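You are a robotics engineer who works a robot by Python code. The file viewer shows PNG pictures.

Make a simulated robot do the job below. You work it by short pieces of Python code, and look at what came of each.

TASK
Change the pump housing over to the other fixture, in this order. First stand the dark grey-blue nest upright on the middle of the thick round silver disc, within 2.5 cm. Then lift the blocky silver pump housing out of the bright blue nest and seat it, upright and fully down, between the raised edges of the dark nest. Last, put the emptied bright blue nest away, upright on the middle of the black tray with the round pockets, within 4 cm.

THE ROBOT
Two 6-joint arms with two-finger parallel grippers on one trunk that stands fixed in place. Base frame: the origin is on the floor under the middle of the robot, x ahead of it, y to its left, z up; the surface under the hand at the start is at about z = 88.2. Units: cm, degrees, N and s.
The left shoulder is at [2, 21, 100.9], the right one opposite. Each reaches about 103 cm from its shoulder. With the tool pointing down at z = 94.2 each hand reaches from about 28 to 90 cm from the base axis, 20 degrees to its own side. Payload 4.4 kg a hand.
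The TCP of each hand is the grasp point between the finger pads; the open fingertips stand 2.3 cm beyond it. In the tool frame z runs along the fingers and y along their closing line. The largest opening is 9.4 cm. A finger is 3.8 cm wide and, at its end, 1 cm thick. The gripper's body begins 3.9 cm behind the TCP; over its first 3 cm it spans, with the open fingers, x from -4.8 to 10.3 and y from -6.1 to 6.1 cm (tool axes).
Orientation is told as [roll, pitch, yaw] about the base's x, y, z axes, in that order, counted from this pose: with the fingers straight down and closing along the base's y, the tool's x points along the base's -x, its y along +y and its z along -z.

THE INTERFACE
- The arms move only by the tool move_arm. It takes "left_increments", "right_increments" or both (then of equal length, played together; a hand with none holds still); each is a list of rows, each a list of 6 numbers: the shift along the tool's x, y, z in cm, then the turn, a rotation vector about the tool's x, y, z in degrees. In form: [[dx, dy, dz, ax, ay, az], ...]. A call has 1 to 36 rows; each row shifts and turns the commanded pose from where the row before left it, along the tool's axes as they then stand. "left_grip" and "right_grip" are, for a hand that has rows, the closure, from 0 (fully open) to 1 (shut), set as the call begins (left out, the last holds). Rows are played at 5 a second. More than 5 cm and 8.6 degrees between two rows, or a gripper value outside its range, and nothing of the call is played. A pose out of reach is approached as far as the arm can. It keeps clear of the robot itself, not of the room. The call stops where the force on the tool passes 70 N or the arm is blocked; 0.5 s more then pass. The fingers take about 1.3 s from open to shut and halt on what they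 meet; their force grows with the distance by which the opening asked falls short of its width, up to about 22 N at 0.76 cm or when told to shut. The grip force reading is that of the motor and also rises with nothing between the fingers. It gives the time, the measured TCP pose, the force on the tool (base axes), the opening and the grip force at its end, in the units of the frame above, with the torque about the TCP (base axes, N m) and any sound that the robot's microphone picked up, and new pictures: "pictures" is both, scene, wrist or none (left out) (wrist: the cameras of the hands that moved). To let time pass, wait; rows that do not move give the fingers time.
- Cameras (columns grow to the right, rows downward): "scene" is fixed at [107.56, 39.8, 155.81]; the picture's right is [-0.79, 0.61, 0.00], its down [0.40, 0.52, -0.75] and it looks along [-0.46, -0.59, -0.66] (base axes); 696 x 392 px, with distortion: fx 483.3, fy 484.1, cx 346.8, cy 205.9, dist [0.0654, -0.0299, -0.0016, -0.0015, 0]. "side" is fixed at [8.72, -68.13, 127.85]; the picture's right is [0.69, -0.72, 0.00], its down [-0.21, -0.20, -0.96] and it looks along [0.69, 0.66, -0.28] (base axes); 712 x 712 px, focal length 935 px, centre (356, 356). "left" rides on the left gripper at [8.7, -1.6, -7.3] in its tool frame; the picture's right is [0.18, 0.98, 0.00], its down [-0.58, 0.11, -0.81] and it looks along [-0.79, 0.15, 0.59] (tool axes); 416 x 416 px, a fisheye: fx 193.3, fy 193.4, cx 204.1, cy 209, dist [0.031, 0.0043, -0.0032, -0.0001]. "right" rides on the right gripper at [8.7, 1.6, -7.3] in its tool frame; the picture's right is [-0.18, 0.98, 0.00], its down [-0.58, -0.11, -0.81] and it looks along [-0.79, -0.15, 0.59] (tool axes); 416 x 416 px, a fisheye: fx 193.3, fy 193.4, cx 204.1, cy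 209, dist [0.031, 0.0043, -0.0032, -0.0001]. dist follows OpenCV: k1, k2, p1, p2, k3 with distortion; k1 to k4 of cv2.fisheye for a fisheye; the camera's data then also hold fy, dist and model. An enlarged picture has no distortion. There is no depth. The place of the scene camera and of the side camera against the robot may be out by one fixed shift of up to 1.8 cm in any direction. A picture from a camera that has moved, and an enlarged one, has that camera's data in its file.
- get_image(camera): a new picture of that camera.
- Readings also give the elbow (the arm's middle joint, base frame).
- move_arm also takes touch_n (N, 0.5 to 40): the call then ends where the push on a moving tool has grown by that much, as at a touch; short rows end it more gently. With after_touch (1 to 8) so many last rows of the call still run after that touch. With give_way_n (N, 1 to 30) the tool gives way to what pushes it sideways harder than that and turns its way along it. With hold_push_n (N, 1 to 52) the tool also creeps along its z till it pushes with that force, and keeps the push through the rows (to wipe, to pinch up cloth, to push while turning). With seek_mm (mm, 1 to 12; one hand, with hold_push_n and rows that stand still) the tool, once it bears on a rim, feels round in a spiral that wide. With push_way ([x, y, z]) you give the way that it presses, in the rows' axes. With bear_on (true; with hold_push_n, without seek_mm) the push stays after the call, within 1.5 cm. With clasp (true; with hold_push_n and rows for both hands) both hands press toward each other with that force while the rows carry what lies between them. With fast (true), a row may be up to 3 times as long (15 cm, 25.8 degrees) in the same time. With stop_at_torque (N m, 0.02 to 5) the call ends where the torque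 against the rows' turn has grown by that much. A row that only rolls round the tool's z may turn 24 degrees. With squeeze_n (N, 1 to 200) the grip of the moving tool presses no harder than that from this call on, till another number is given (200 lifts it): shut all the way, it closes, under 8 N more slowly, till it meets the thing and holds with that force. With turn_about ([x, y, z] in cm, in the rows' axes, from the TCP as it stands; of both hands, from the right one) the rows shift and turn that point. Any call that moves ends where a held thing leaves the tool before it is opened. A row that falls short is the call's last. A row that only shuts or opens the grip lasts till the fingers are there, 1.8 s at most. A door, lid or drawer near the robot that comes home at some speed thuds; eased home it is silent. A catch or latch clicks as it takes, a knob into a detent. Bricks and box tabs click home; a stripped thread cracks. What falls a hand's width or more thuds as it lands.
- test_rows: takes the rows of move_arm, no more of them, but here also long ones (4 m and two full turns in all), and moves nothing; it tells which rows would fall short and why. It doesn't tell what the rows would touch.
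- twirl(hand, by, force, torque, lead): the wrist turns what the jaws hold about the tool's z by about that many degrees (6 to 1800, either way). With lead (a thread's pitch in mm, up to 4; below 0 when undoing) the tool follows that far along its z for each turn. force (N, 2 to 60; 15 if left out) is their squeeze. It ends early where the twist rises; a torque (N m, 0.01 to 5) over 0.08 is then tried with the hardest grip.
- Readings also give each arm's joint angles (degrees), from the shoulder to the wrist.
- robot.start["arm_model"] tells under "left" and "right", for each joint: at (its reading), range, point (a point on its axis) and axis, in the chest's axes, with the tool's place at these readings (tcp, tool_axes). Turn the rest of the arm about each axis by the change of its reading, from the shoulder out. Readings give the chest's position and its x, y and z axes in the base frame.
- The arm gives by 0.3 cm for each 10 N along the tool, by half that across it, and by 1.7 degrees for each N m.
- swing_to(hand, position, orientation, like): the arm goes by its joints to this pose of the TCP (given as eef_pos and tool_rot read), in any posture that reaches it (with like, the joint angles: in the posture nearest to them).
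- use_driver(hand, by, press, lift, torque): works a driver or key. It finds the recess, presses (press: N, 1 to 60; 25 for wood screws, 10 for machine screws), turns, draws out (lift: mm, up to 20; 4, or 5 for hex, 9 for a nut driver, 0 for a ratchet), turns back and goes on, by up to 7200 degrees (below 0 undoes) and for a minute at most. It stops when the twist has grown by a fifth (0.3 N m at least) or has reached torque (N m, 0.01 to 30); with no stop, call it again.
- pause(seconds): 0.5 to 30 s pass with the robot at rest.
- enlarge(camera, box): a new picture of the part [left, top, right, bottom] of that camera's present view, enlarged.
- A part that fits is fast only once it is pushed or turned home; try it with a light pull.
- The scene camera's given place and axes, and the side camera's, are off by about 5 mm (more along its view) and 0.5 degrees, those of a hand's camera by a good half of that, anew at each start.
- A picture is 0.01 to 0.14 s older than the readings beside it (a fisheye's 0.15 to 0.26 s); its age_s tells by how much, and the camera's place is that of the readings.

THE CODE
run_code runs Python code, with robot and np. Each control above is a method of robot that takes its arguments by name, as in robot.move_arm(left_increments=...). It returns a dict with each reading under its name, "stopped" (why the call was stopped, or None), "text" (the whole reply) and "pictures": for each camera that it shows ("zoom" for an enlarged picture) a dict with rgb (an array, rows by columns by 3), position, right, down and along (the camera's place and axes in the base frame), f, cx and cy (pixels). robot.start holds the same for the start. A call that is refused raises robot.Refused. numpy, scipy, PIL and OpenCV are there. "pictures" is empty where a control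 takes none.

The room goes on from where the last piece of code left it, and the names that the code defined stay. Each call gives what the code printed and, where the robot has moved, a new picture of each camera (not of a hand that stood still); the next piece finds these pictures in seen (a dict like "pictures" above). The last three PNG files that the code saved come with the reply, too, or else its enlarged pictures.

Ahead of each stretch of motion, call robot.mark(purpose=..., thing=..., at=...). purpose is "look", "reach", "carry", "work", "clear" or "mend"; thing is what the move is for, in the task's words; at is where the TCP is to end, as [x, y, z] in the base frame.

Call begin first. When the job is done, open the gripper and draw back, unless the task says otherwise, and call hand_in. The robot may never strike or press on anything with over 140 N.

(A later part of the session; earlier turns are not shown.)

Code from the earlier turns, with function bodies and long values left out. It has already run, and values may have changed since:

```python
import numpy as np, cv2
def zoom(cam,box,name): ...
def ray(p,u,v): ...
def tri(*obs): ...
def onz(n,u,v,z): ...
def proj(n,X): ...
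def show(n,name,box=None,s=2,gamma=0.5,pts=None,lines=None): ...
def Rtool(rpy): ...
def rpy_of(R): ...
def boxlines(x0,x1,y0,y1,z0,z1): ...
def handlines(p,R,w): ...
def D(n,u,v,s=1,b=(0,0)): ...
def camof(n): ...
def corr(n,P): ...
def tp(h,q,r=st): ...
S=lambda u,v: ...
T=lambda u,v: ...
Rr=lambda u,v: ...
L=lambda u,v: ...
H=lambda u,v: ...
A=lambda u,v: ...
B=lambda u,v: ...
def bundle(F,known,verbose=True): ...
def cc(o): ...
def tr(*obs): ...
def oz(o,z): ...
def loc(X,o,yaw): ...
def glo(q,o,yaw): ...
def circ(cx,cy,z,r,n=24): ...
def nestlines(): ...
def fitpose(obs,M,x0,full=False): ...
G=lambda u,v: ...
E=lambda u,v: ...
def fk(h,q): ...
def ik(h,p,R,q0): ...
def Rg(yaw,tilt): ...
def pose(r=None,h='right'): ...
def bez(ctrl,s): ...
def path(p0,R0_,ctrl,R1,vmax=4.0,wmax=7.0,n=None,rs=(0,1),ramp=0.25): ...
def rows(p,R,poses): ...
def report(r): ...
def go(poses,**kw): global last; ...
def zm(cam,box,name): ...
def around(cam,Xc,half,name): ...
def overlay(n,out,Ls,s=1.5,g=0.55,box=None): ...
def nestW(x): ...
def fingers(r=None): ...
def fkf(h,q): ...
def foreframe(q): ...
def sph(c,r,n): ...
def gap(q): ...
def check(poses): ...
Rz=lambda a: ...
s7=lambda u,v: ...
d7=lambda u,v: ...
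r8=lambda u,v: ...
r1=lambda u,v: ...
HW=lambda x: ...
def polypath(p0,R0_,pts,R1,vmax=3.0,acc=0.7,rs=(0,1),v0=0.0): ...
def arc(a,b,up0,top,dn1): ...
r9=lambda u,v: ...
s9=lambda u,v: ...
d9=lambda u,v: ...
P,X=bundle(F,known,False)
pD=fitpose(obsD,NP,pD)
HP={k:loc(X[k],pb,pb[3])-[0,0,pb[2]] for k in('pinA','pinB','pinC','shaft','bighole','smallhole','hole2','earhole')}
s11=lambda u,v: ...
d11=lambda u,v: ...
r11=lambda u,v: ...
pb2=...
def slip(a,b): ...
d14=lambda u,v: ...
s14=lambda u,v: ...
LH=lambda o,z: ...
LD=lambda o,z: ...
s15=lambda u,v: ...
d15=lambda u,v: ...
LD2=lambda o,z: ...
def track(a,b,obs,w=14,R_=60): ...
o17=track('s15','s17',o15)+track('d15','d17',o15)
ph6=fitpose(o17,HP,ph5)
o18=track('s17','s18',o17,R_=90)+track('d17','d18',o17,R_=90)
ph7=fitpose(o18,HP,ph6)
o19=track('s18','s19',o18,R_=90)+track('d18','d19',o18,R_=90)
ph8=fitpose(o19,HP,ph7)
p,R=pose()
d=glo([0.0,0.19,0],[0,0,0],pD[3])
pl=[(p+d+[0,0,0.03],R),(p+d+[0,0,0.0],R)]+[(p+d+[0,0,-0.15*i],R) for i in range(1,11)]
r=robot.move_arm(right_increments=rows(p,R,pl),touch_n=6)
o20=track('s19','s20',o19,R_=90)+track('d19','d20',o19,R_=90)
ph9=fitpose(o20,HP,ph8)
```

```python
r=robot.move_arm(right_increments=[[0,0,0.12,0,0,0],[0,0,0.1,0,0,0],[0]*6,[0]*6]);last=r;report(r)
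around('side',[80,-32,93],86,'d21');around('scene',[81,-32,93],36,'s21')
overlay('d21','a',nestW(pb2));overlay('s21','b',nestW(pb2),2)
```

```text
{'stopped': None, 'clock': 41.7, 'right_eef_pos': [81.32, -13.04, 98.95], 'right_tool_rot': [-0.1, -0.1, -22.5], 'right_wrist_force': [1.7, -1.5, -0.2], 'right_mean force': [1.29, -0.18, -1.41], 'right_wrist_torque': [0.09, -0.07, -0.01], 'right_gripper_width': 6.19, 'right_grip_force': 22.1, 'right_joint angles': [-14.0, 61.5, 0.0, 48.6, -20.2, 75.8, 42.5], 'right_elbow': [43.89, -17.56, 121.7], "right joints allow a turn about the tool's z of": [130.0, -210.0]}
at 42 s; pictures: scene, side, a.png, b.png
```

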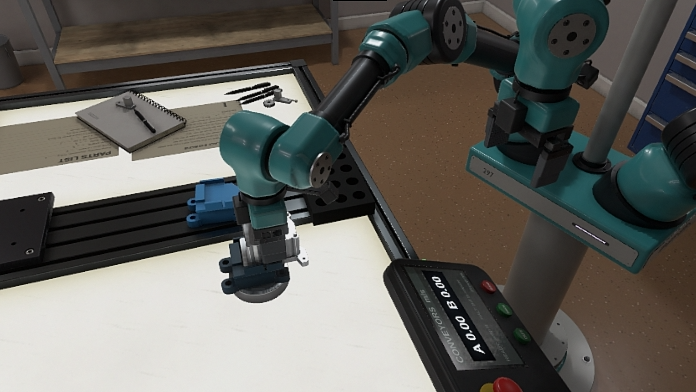

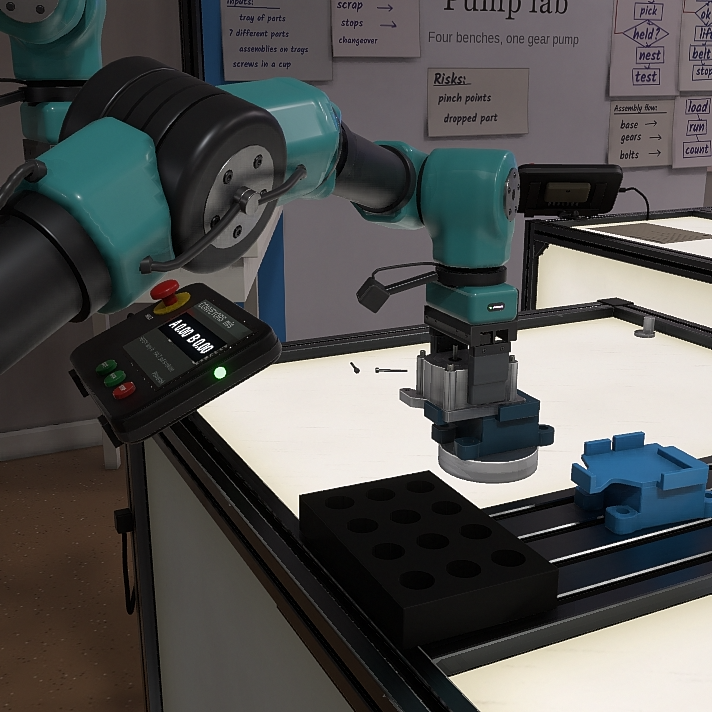

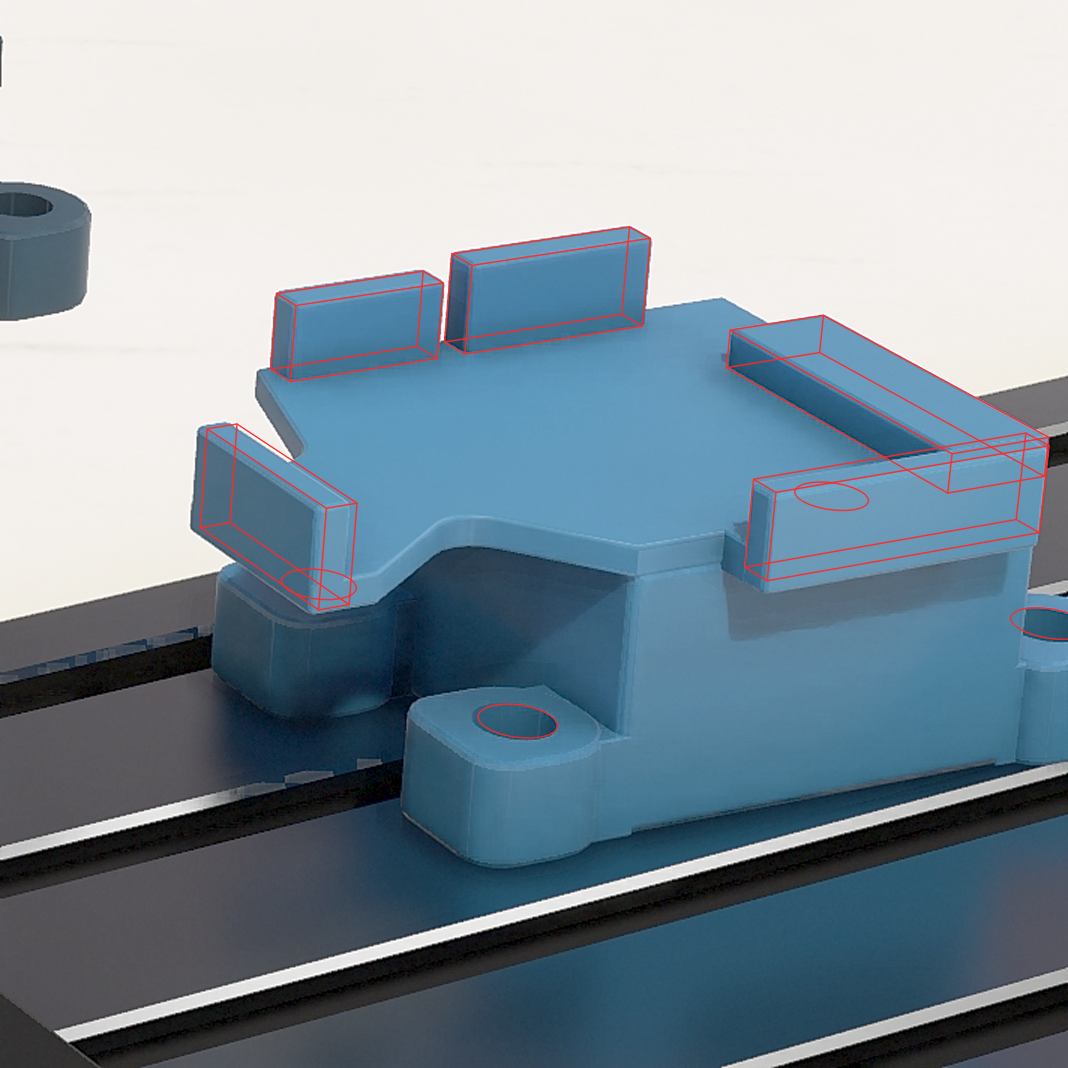

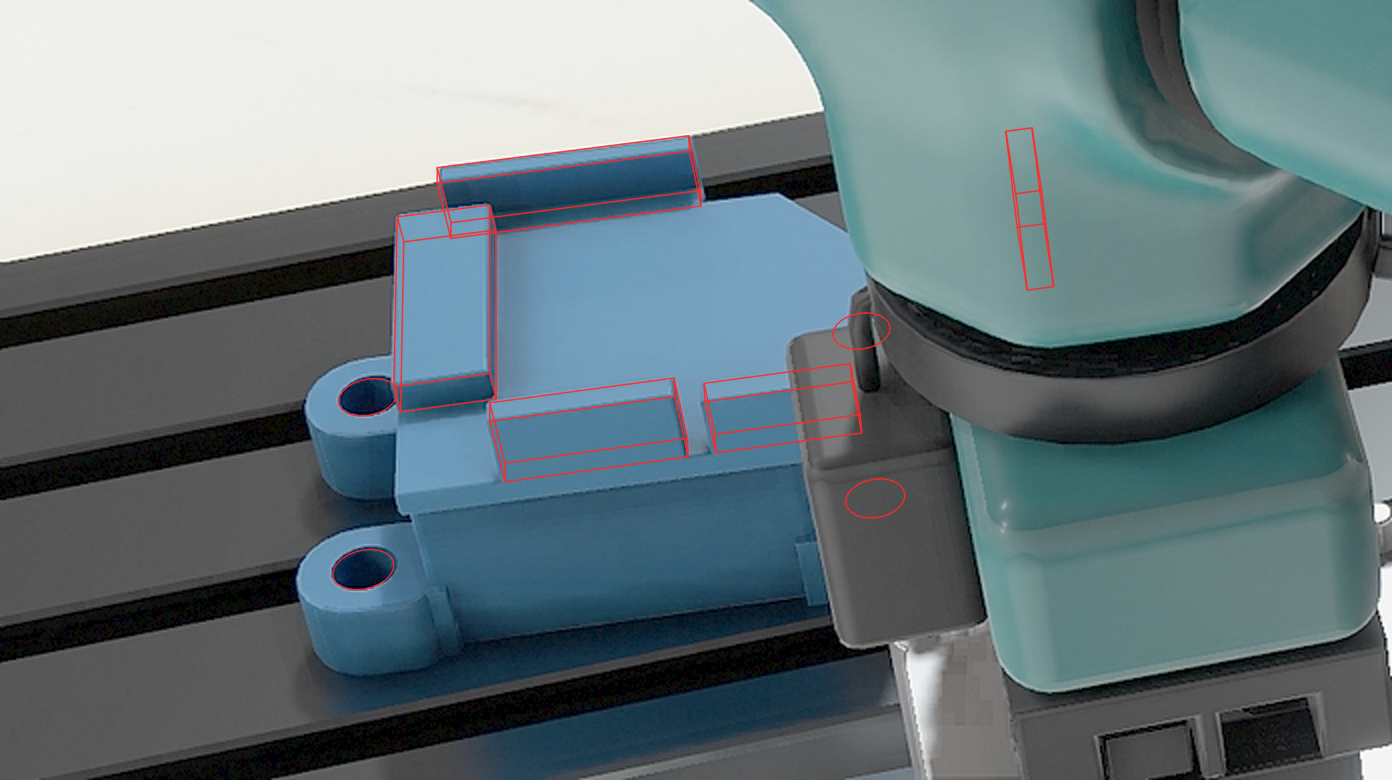

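```python
p,R=pose()
up=p+[0,0,4.2]
robot.mark(purpose='clear',thing='pump housing',at=[float(x) for x in up])
r=robot.move_arm(right_increments=[[0]*6],right_grip=0);last=r;print(r['right_gripper_width'],r['right_eef_pos'],r['right_wrist_force'])
r=robot.move_arm(right_increments=[[0,0,-1.0,0,0,0],[0,0,-1.7,0,0,0],[0,0,-1.5,0,0,0]]);last=r;print(r['right_eef_pos'],r['right_wrist_force'],r['stopped'])
gB=glo([1.8,-0.03,5.2],pb2[:3],pb2[3]);RB=Rg(pb2[3]-0.1,0)
p,R=pose()
pts=[bez([p,p+[0,-0.5,4.2],np.r_[gB[:2],107.5],np.r_[gB[:2],100.5]],s) for s in np.linspace(0,1,100)]+[gB]
pl=polypath(p,R,pts,RB,vmax=3.0,acc=0.5,rs=(0.1,0.7));check(pl)
robot.mark(purpose='reach',thing='bright blue nest',at=[float(x) for x in gB])
r=robot.move_arm(right_increments=rows(p,R,pl));last=r;report(r);print(gB)
around('scene',[82,-13,96],38,'s22');around('side',[82,-13,96],72,'d22');around('side',[80,-32,95],86,'d23')
show('s22','a',None,2,.55);show('d22','b',None,1.5,.55);overlay('d23','c',nestW(pb2))
```

```text
9.41 [81.33, -13.04, 98.98] [-0.4, -0.8, -0.6]
[81.5, -13.06, 103.02] [-0.6, 0.8, -0.3] None
[ 81.5 -13.2 103.5] [-15.  61.   0.  42. -20.  82.  41.] 0.0 gap (np.float64(18.8), 1, np.float64(117.0))
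[ 81.5 -13.8 104.2] [-15.  61.   0.  42. -20.  83.  40.] 0.0 gap (np.float64(19.7), 1, np.float64(117.7))
[ 81.5 -15.  104.9] [-14.  60.   0.  41. -20.  84.  40.] 0.0 gap (np.float64(20.8), 1, np.float64(118.4))
[ 81.6 -16.9 105.5] [-13.  60.   0.  41. -20.  85.  39.] 0.0 gap (np.float64(22.3), 1, np.float64(119.0))
[ 81.6 -19.2 105.9] [-12.  59.   0.  40. -20.  85.  37.] 0.0 gap (np.float64(23.8), 2, np.float64(119.4))
[ 81.7 -22.  106. ] [-10.  59.   0.  40. -20.  85.  36.] 0.0 gap (np.float64(25.6), 2, np.float64(119.5))
[ 81.8 -25.  105.8] [ -8.  58.   0.  39. -20.  86.  34.] 0.0 gap (np.float64(27.4), 2, np.float64(119.3))
[ 81.8 -27.9 105.2] [ -6.  58.   0.  38. -20.  86.  33.] 0.0 gap (np.float64(29.0), 2, np.float64(118.7))
[ 81.9 -30.6 104.1] [ -4.  59.   0.  38. -20.  85.  32.] 0.0 gap (np.float64(30.4), 2, np.float64(117.6))
[ 81.9 -32.6 102.3] [ -2.  59.   0.  39. -20.  83.  31.] 0.0 gap (np.float64(31.1), 2, np.float64(115.8))
[ 82.  -33.1 100. ] [ -1.  59.   0.  42. -20.  80.  31.] 0.0 gap (np.float64(30.5), 2, np.float64(113.5))
[ 82.  -33.1  98.1] [ -0.  59.   0.  44. -21.  78.  31.] 0.0 gap (np.float64(29.7), 2, np.float64(111.6))
[ 82.  -33.1  96.7] [  0.  60.   0.  45. -21.  76.  31.] 0.0 gap (np.float64(29.2), 2, np.float64(110.2))
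[ 82.  -33.1  95.8] [  0.  60.   0.  46. -21.  75.  32.] 0.0 gap (np.float64(28.9), 2, np.float64(109.3))
[ 82.  -33.1  95.3] [  0.  60.   0.  46. -21.  74.  32.] 0.0 gap (np.float64(28.7), 2, np.float64(108.8))
{'stopped': None, 'clock': 47.9, 'right_eef_pos': [81.63, -33.14, 95.26], 'right_tool_rot': [0.1, 0.1, -25.9], 'right_wrist_force': [-0.5, -0.1, -0.1], 'right_wrist_torque': [-0.03, -0.01, 0.02], 'right_gripper_width': 9.41, 'right_grip_force': 0.1, 'right_joint angles': [0.5, 59.6, 0.0, 47.4, -20.8, 74.0, 31.5], 'right_elbow': [44.55, -28.17, 119.73], "right joints allow a turn about the tool's z of": [140.0, -200.0]}
[ 81.95473097 -33.0845935   95.32197404]
at 48 s; pictures: scene, right, side, a.png, b.png, c.png
```

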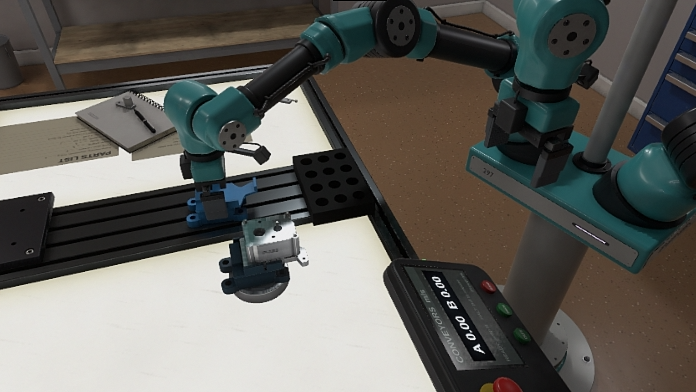

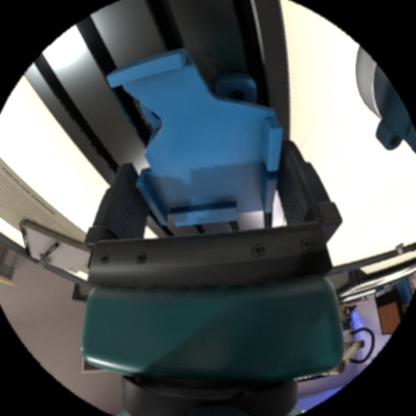

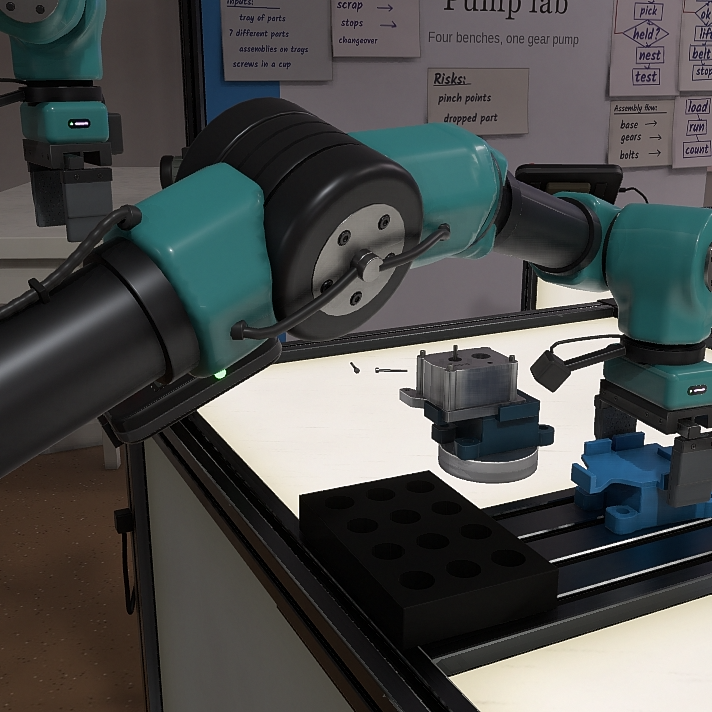

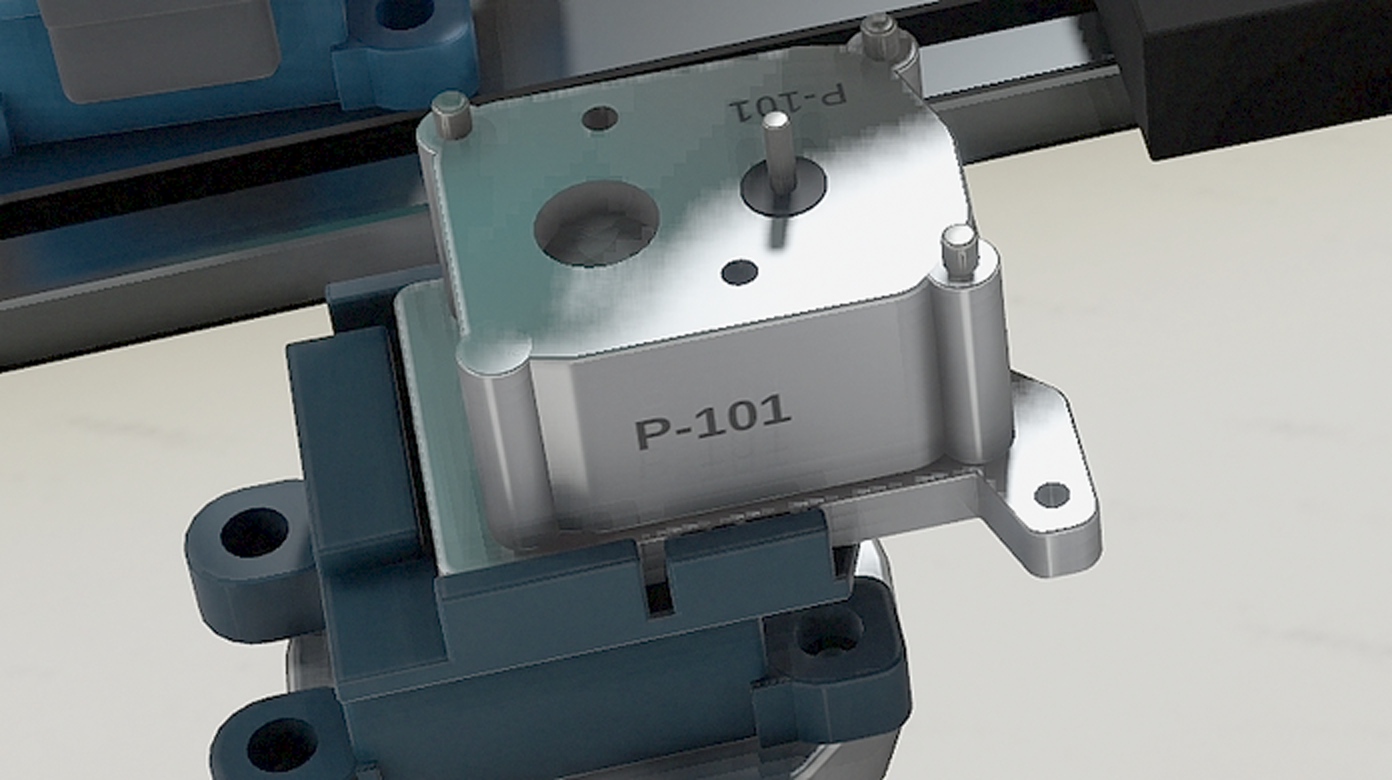

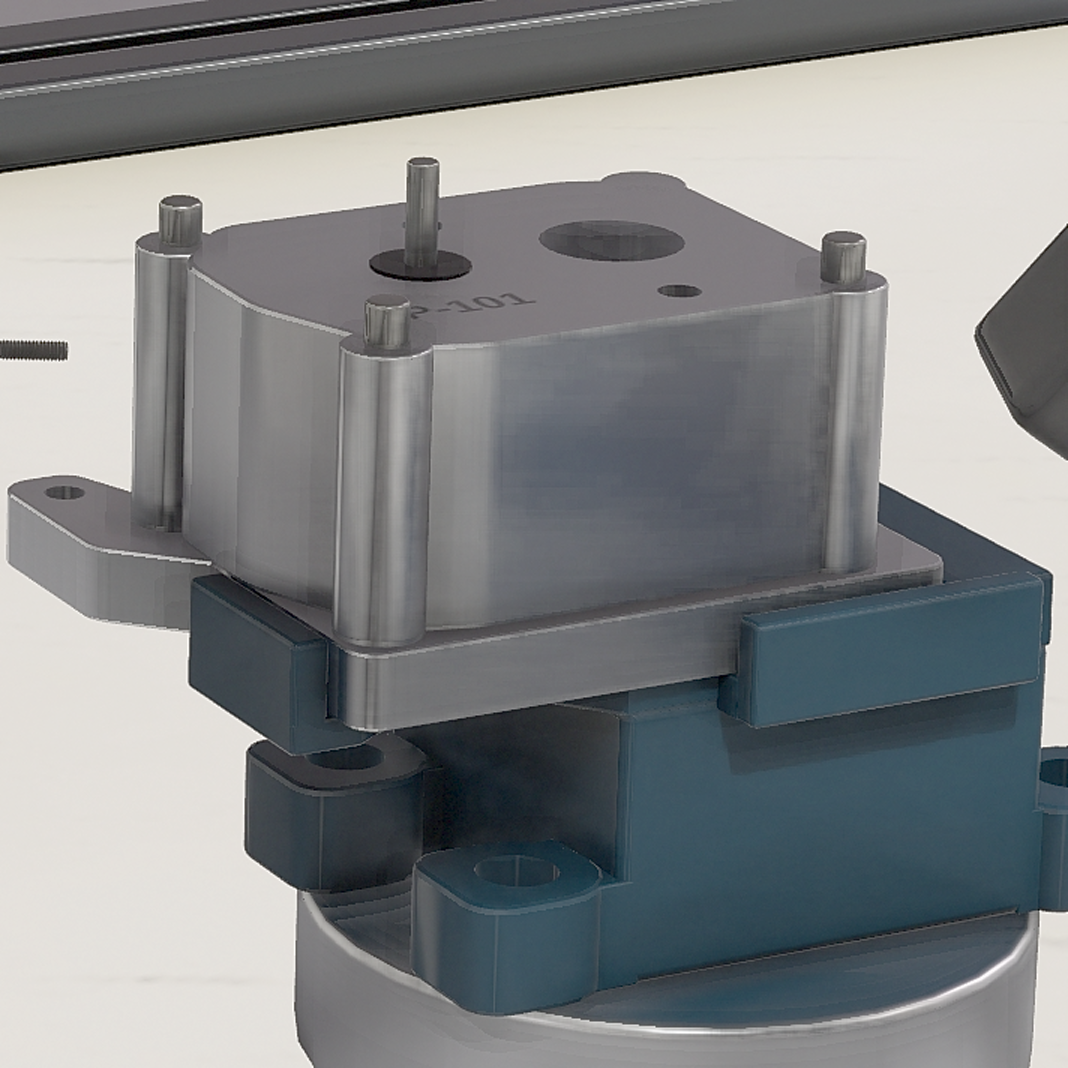

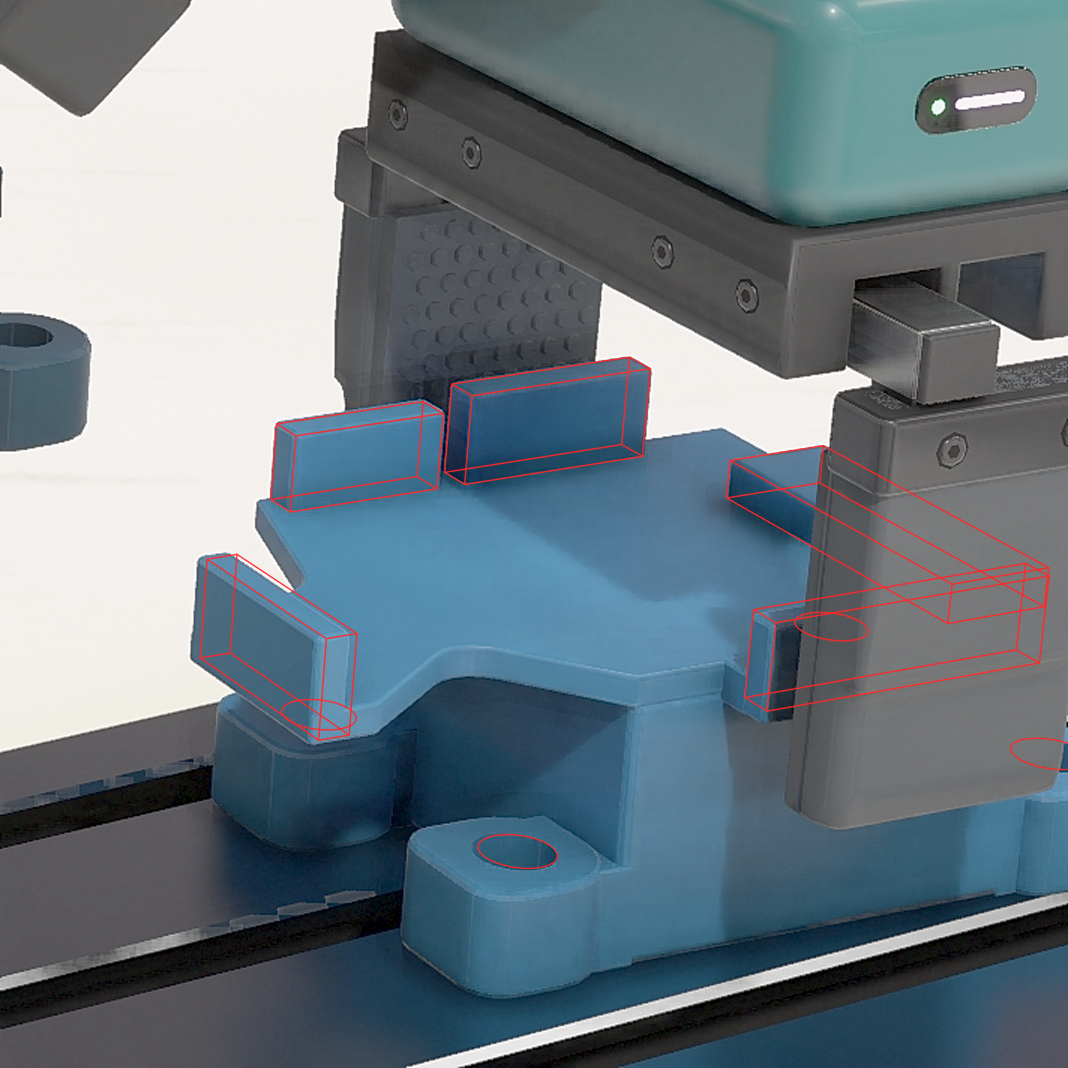

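```python
r=robot.move_arm(right_increments=[[0]*6],right_grip=1);last=r;report(r)
gB1,RB1=pose();zm('right',[90,30,310,250],'r24')
tc=np.mean([X[k] for k in('t1','t2','t3','t4')],0);print('tray',tc)
yTr=-21.7
lB=np.array([loc(gB1,pb2,pb2[3])[0],-0.03,gB1[2]-pb2[2]]);print(lB)
oB=glo([-1.4,0,0],tc,yTr);sB=glo(lB,oB,yTr);print(sB)
robot.mark(purpose='carry',thing='bright blue nest',at=[float(x) for x in sB])
r=robot.move_arm(right_increments=[[0,0,-s,0,0,0] for s in(0.15,0.25,0.35,0.45,0.4)]+[[0]*6]*2);last=r;report(r)
zm('right',[90,30,310,250],'r25');around('side',[80,-32,95],86,'d25')
show('r24','a',None,2,.6);show('r25','b',None,2,.6);overlay('d25','c',nestW([*pb2[:2],pb2[2]+1.55,pb2[3]]))
```

```text
{'stopped': None, 'clock': 48.9, 'right_eef_pos': [81.65, -33.12, 95.29], 'right_tool_rot': [-0.2, 0.1, -25.8], 'right_wrist_force': [-1.0, 0.0, 0.0], 'right_mean force': [0.04, -0.14, 0.12], 'right_wrist_torque': [0.04, -0.11, -0.01], 'right_gripper_width': 8.09, 'right_grip_force': 22.2, 'right_joint angles': [0.4, 59.7, 0.0, 47.2, -21.0, 74.2, 31.6], 'right_elbow': [44.4, -28.29, 119.63], "right joints allow a turn about the tool's z of": [140.0, -200.0]}
tray [ 59.95855566 -24.66107787  93.12762655]
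[ 1.54       -0.03        5.16802596]
[ 60.07754182 -24.74071639  98.29565251]
{'stopped': None, 'clock': 50.4, 'right_eef_pos': [81.71, -33.09, 97.1], 'right_tool_rot': [-0.3, 0.2, -25.8], 'right_wrist_force': [-0.2, 0.3, -2.3], 'right_mean force': [-0.14, 0.03, -1.46], 'right_wrist_torque': [0.05, 0.0, -0.02], 'right_gripper_width': 8.09, 'right_grip_force': 21.7, 'right_joint angles': [0.0, 59.5, 0.0, 45.2, -20.8, 76.5, 31.1], 'right_elbow': [44.37, -27.69, 119.9], "right joints allow a turn about the tool's z of": [140.0, -200.0]}
at 50 s; pictures: scene, right, side, a.png, b.png, c.png
```

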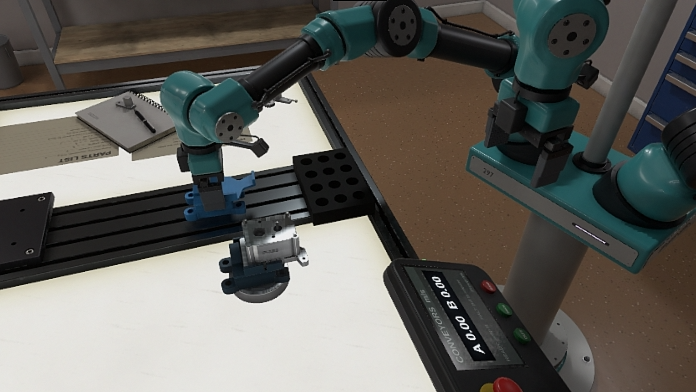

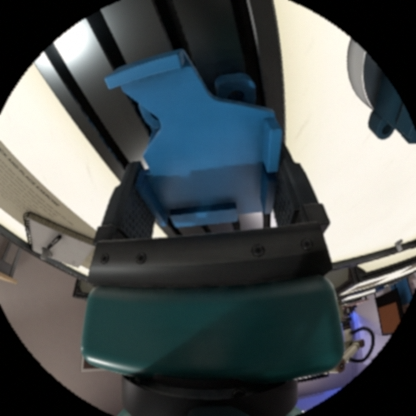

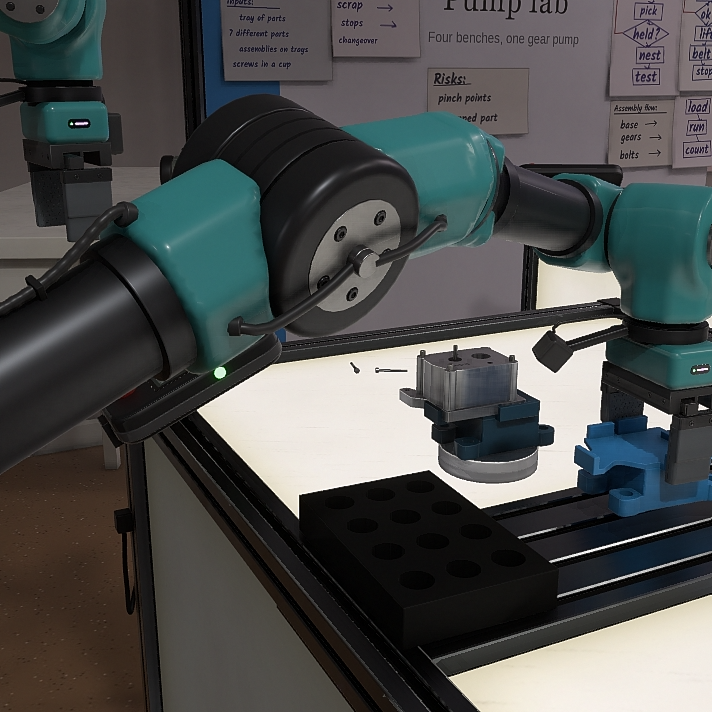

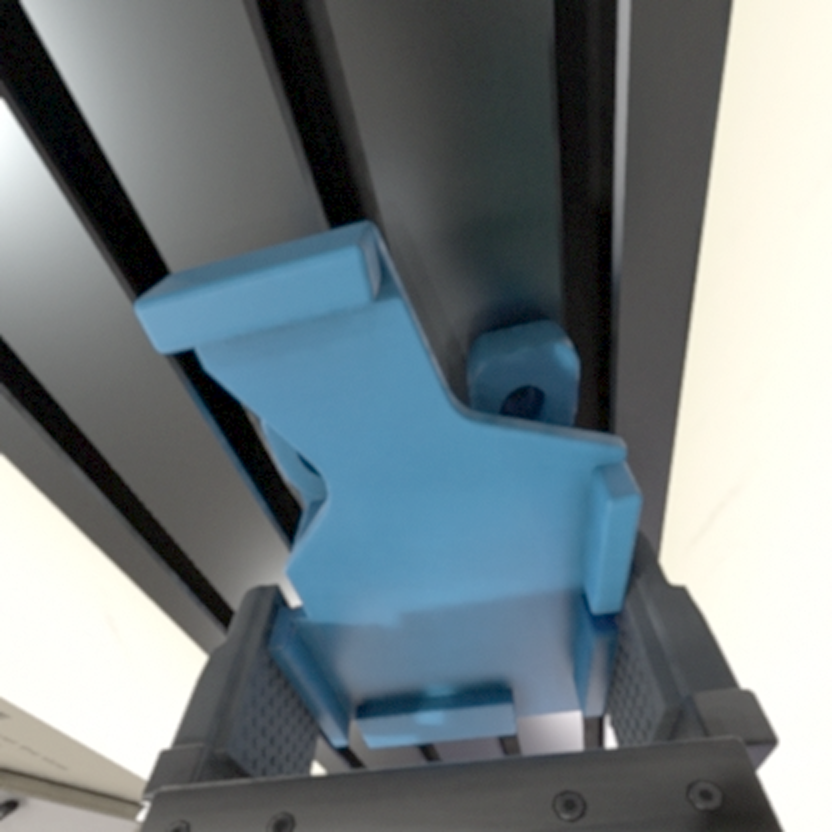

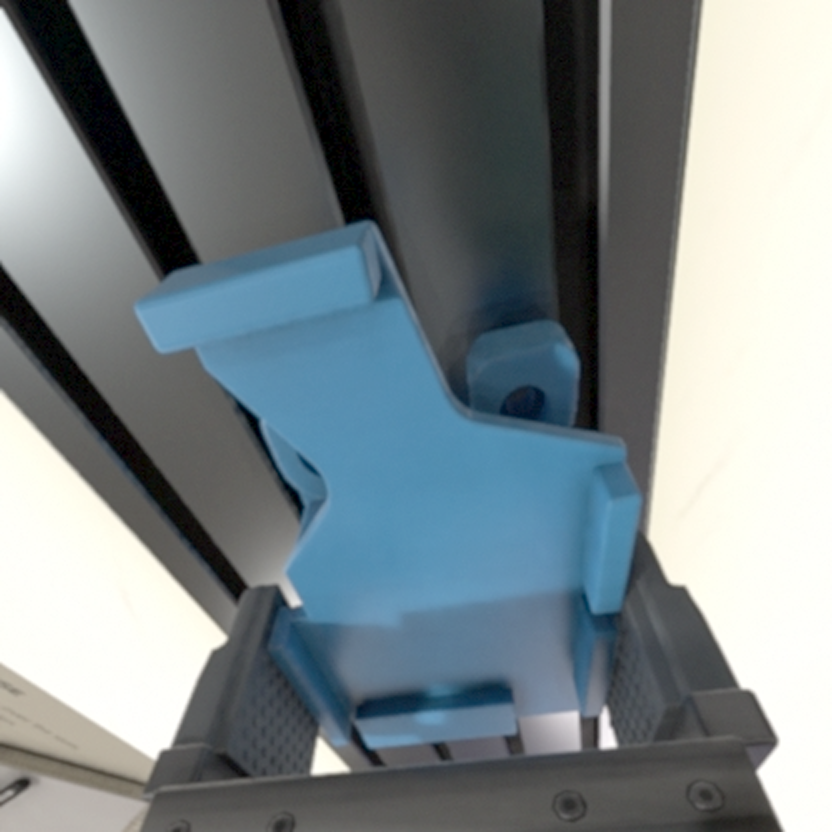

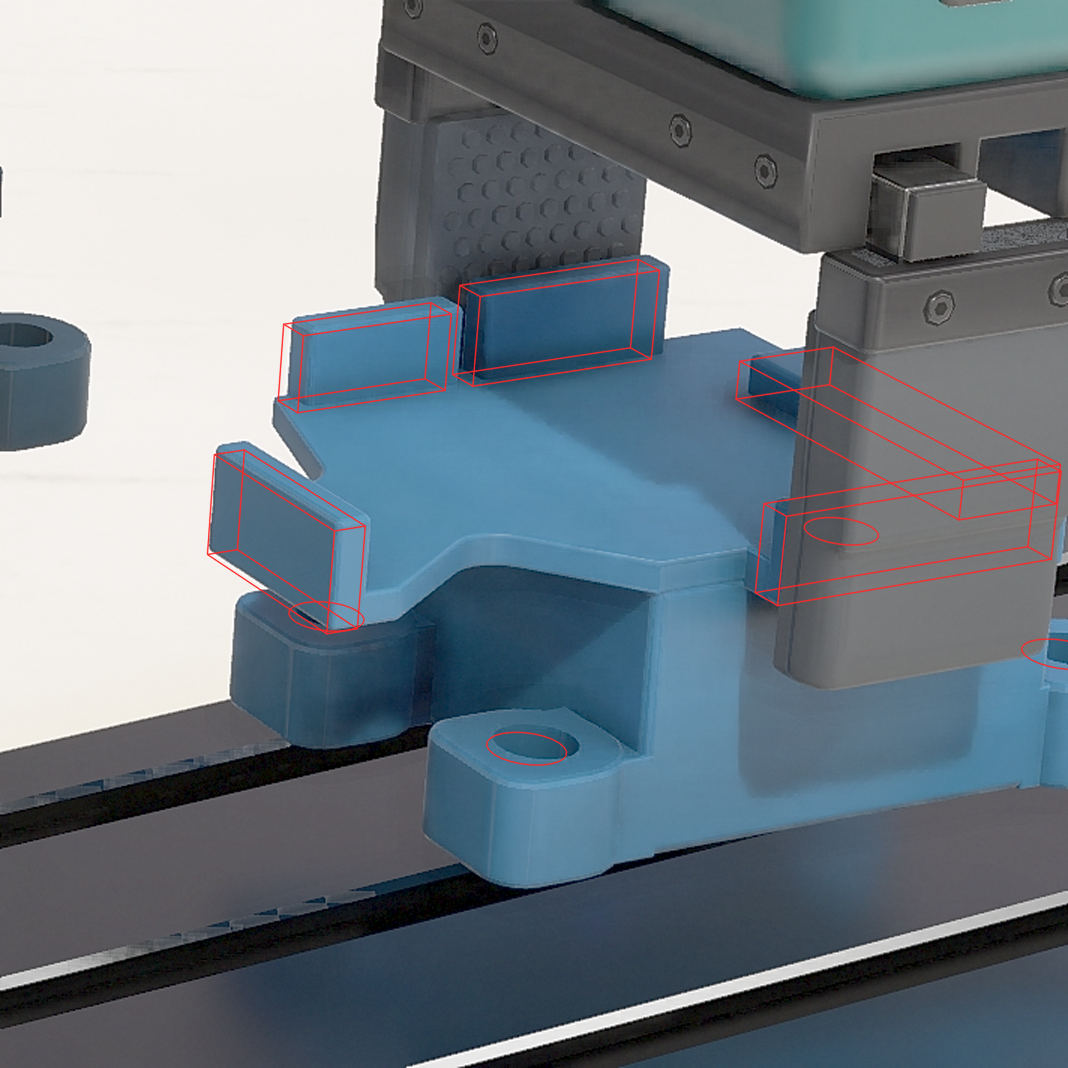

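```python
p,R=pose()
hov=sB+[0,0,0.9];RS=Rz(yTr-pb2[3])@R
pts=[bez([p,p+[-0.5,0.2,5.0],np.r_[hov[:2]+[1.0,-0.4],103.0],hov],s) for s in np.linspace(0,1,100)]
pl=polypath(p,R,pts,RS,vmax=2.4,acc=0.35,rs=(0.1,0.85));check(pl)
r=robot.move_arm(right_increments=rows(p,R,pl));last=r;report(r)
p,R=pose()
if r['stopped'] is None and r['right_gripper_width']>7.9:
    r=robot.move_arm(right_increments=rows(p,R,[(p+[0,0,-0.2*i],R) for i in range(1,9)]),touch_n=3.5);last=r;report(r)
around('scene',tc+[0,0,2],45,'s26');around('side',tc+[0,0,2],150,'d26')
pk=np.array([*oB,yTr])
overlay('s26','a',nestW(pk),2,.45);overlay('d26','b',nestW(pk),1.5,.45)
```

```text
[ 81.6 -33.1  97.5] [ -0.  59.   0.  46. -21.  77.  31.] 0.0 gap (np.float64(29.4), 2, np.float64(111.0))
[ 81.3 -32.9  98.1] [ -0.  58.   0.  47. -21.  76.  31.] 0.0 gap (np.float64(29.5), 2, np.float64(111.6))
[ 80.7 -32.7  98.8] [ -1.  56.   0.  50. -21.  76.  32.] 0.0 gap (np.float64(29.5), 9, np.float64(112.3))
[ 79.6 -32.3  99.5] [ -1.  54.   0.  54. -21.  74.  33.] 0.0 gap (np.float64(29.3), 9, np.float64(113.0))
[ 78.2 -31.7 100.1] [ -2.  51.   0.  59. -21.  72.  34.] 0.0 gap (np.float64(28.9), 9, np.float64(113.6))
[ 76.4 -31.  100.6] [ -2.  48.   0.  65. -22.  70.  35.] 0.0 gap (np.float64(28.3), 0, np.float64(114.1))
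[ 74.4 -30.3 101.1] [ -3.  45.   0.  71. -22.  67.  37.] 0.0 gap (np.float64(27.7), 0, np.float64(114.5))
[ 72.2 -29.4 101.3] [ -4.  42.   0.  77. -22.  65.  38.] 0.0 gap (np.float64(27.2), 0, np.float64(114.8))
[ 70.1 -28.6 101.5] [ -5.  39.   0.  83. -23.  62.  40.] 0.0 gap (np.float64(26.8), 0, np.float64(115.0))
[ 68.  -27.8 101.5] [ -6.  37.   0.  88. -23.  60.  41.] 0.0 gap (np.float64(26.5), 0, np.float64(115.0))
[ 65.9 -27.  101.4] [ -6.  35.   0.  93. -24.  58.  42.] 0.0 gap (np.float64(26.4), 0, np.float64(114.9))
[ 64.1 -26.3 101.2] [ -7.  33.   0.  97. -24.  56.  44.] 0.0 gap (np.float64(26.4), 0, np.float64(114.7))
[ 62.6 -25.7 100.9] [ -8.  32.   0. 100. -25.  54.  45.] 0.0 gap (np.float64(26.4), 0, np.float64(114.4))
[ 61.5 -25.3 100.5] [ -8.  31.   0. 103. -25.  53.  46.] 0.0 gap (np.float64(26.4), 0, np.float64(114.0))
[ 60.7 -25.  100. ] [ -8.  30.   0. 105. -26.  51.  47.] 0.0 gap (np.float64(26.4), 0, np.float64(113.5))
[ 60.2 -24.8  99.5] [ -8.  30.   0. 106. -26.  50.  48.] 0.0 gap (np.float64(26.3), 0, np.float64(113.0))
[ 60.1 -24.7  99.2] [ -8.  30.   0. 106. -27.  50.  48.] 0.0 gap (np.float64(26.2), 0, np.float64(112.7))
{'stopped': None, 'clock': 54.2, 'right_eef_pos': [60.36, -24.66, 98.92], 'right_tool_rot': [0.1, 0.0, -21.8], 'right_wrist_force': [0.2, 0.6, -2.4], 'right_wrist_torque': [0.0, 0.01, -0.02], 'right_gripper_width': 8.09, 'right_grip_force': 22.2, 'right_joint angles': [-8.1, 30.6, 0.0, 106.3, -26.4, 49.2, 48.4], 'right_elbow': [29.13, -30.43, 138.1], "right joints allow a turn about the tool's z of": [120.0, -220.0]}
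{'stopped': "stopped in row 4 (right hand): the force on the tool changed by as much as was asked; the commanded pose now lies on the row's line, as far along as the tool got", 'clock': 55.5, 'right_eef_pos': [60.29, -24.61, 98.66], 'right_tool_rot': [0.2, 0.0, -21.8], 'right_wrist_force': [0.0, 0.4, 1.0], 'right_wrist_torque': [0.12, 0.12, 0.01], 'right_gripper_width': 8.09, 'right_grip_force': 22.2, 'right_joint angles': [-8.1, 30.7, 0.0, 106.5, -26.5, 48.8, 48.6], 'right_elbow': [28.98, -30.29, 138.09], "right joints allow a turn about the tool's z of": [120.0, -220.0]}
at 55 s; pictures: scene, right, side, a.png, b.png
```

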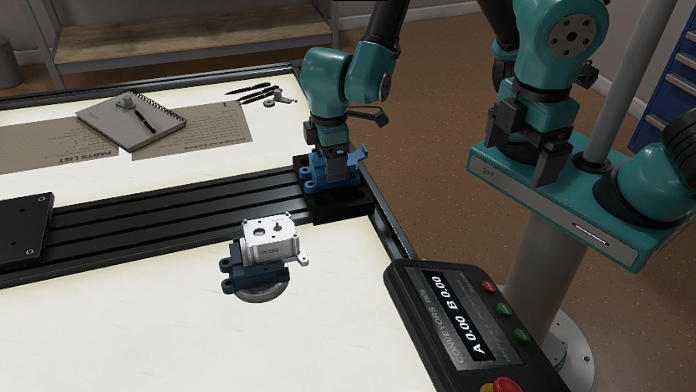

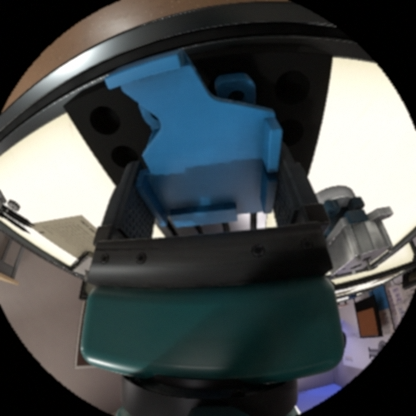

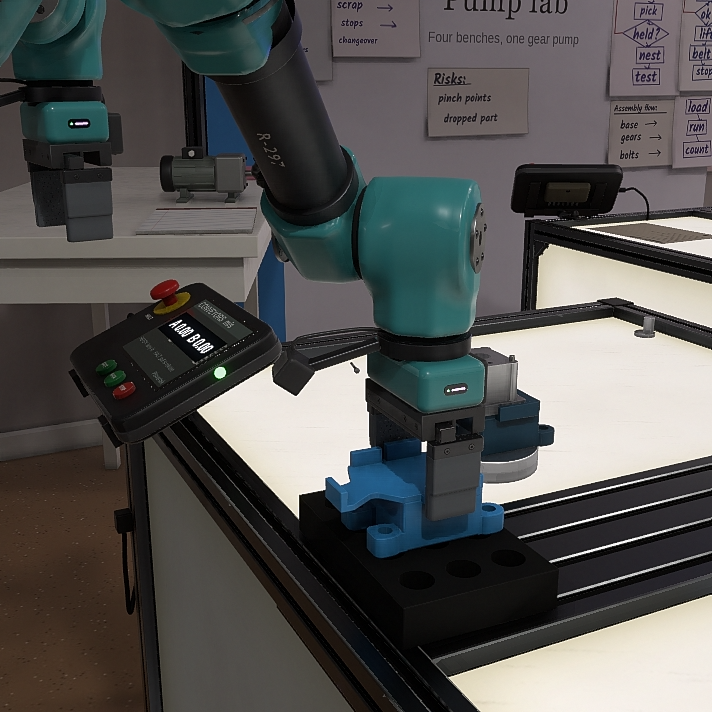

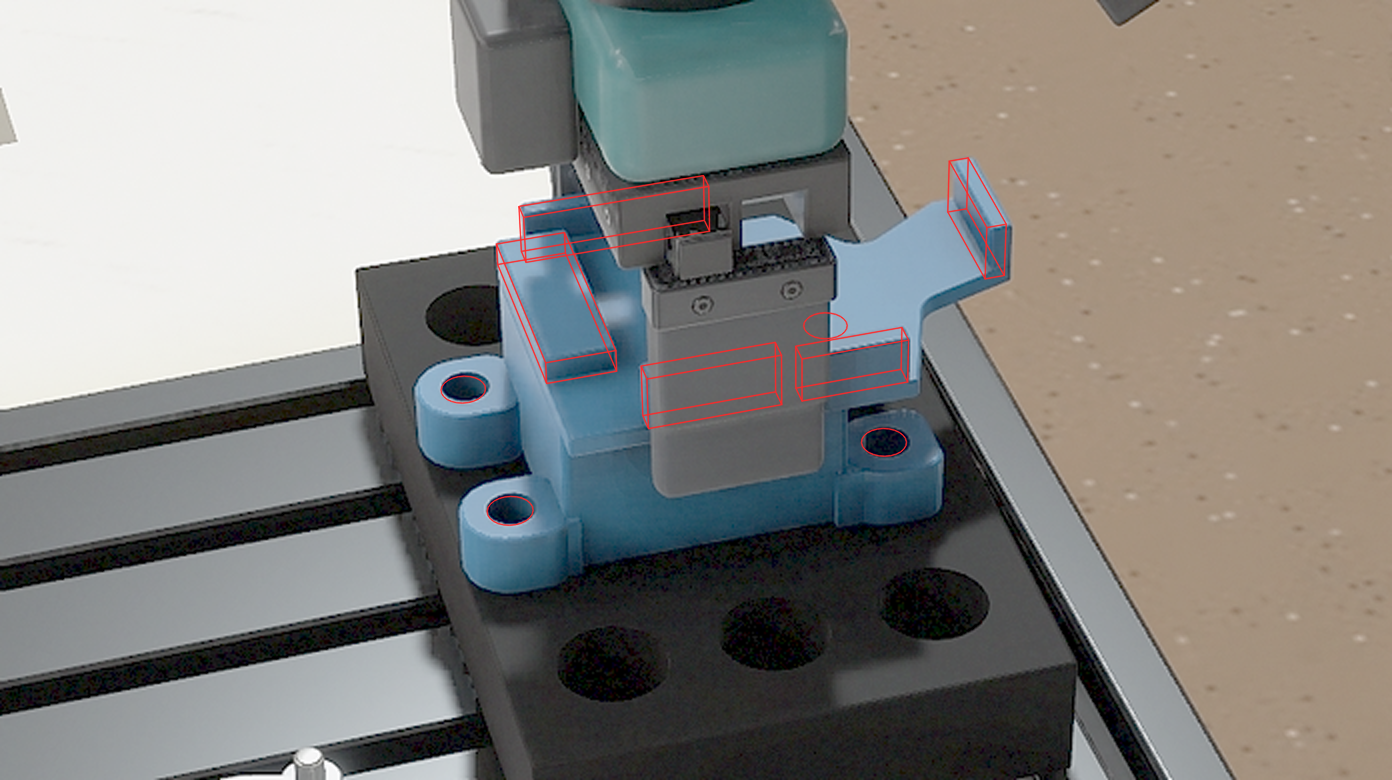

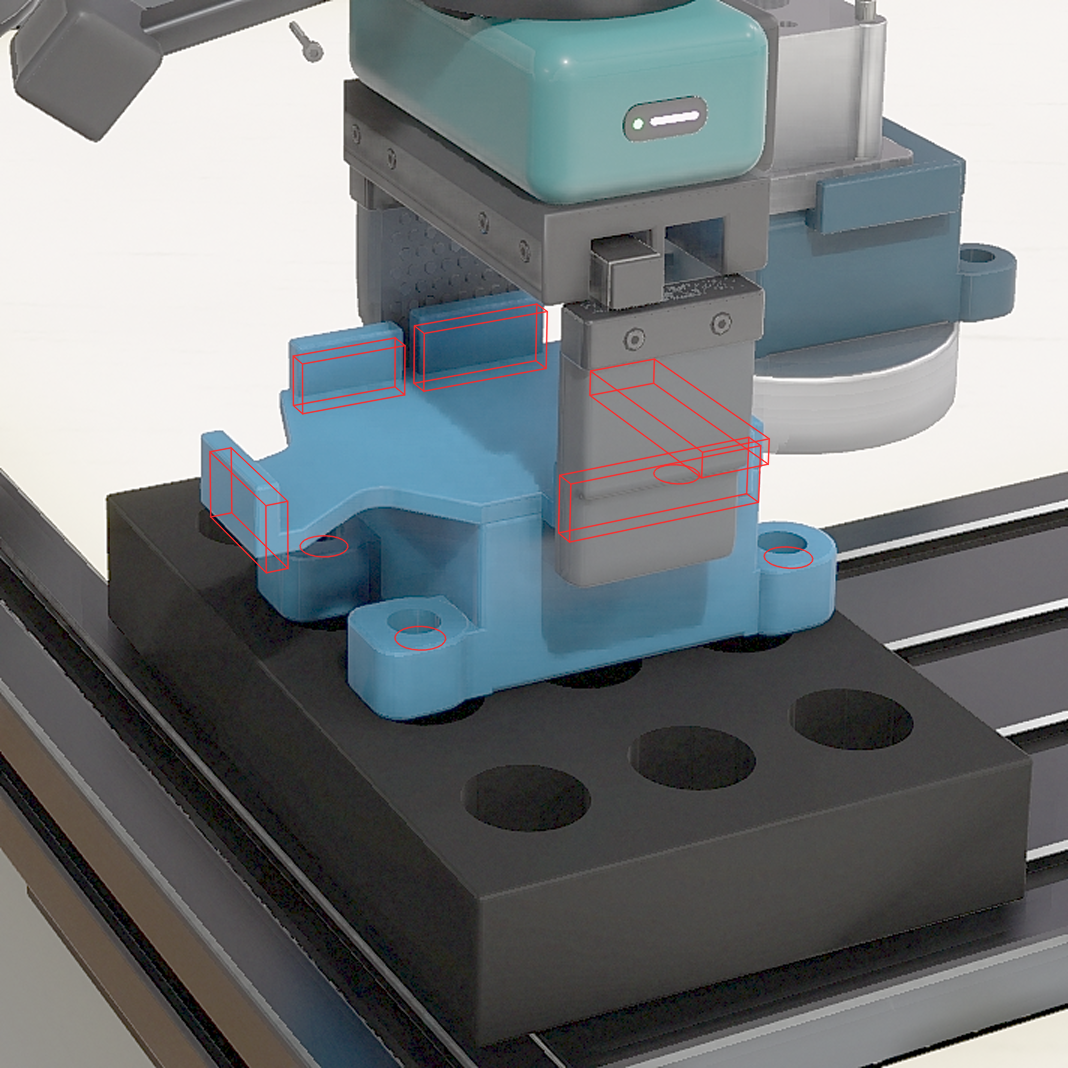

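```python
p,R=pose()
end=p+[-3,-2,16]
robot.mark(purpose='clear',thing='bright blue nest',at=[float(x) for x in end])
r=robot.move_arm(right_increments=[[0]*6],right_grip=0);last=r
p,R=pose()
pts=[p]+[bez([p+[0,0,4],p+[0,0,10],end],s) for s in np.linspace(0,1,50)]
r=robot.move_arm(right_increments=rows(p,R,polypath(p,R,pts,R,vmax=3.5,acc=0.8)));last=r;report(r)
around('scene',tc+[0,0,2],45,'s27');around('side',tc+[0,0,2],150,'d27');around('scene',[83,-14,95],48,'s28')
show('s27','a',None,2,.45);show('d27','b',None,1.5,.45);show('s28','c',None,2,.55)
```

```text
{'stopped': None, 'clock': 58.1, 'right_eef_pos': [57.13, -26.62, 114.71], 'right_tool_rot': [-0.3, 0.1, -21.9], 'right_wrist_force': [-0.6, -0.2, -0.1], 'right_wrist_torque': [0.0, 0.01, 0.0], 'right_gripper_width': 9.4, 'right_grip_force': 0.0, 'right_joint angles': [-12.6, 19.2, 0.0, 98.5, -21.2, 68.4, 43.3], 'right_elbow': [20.86, -31.77, 142.85], "right joints allow a turn about the tool's z of": [130.0, -210.0]}
at 58 s; pictures: scene, right, side, a.png, b.png, c.png
```

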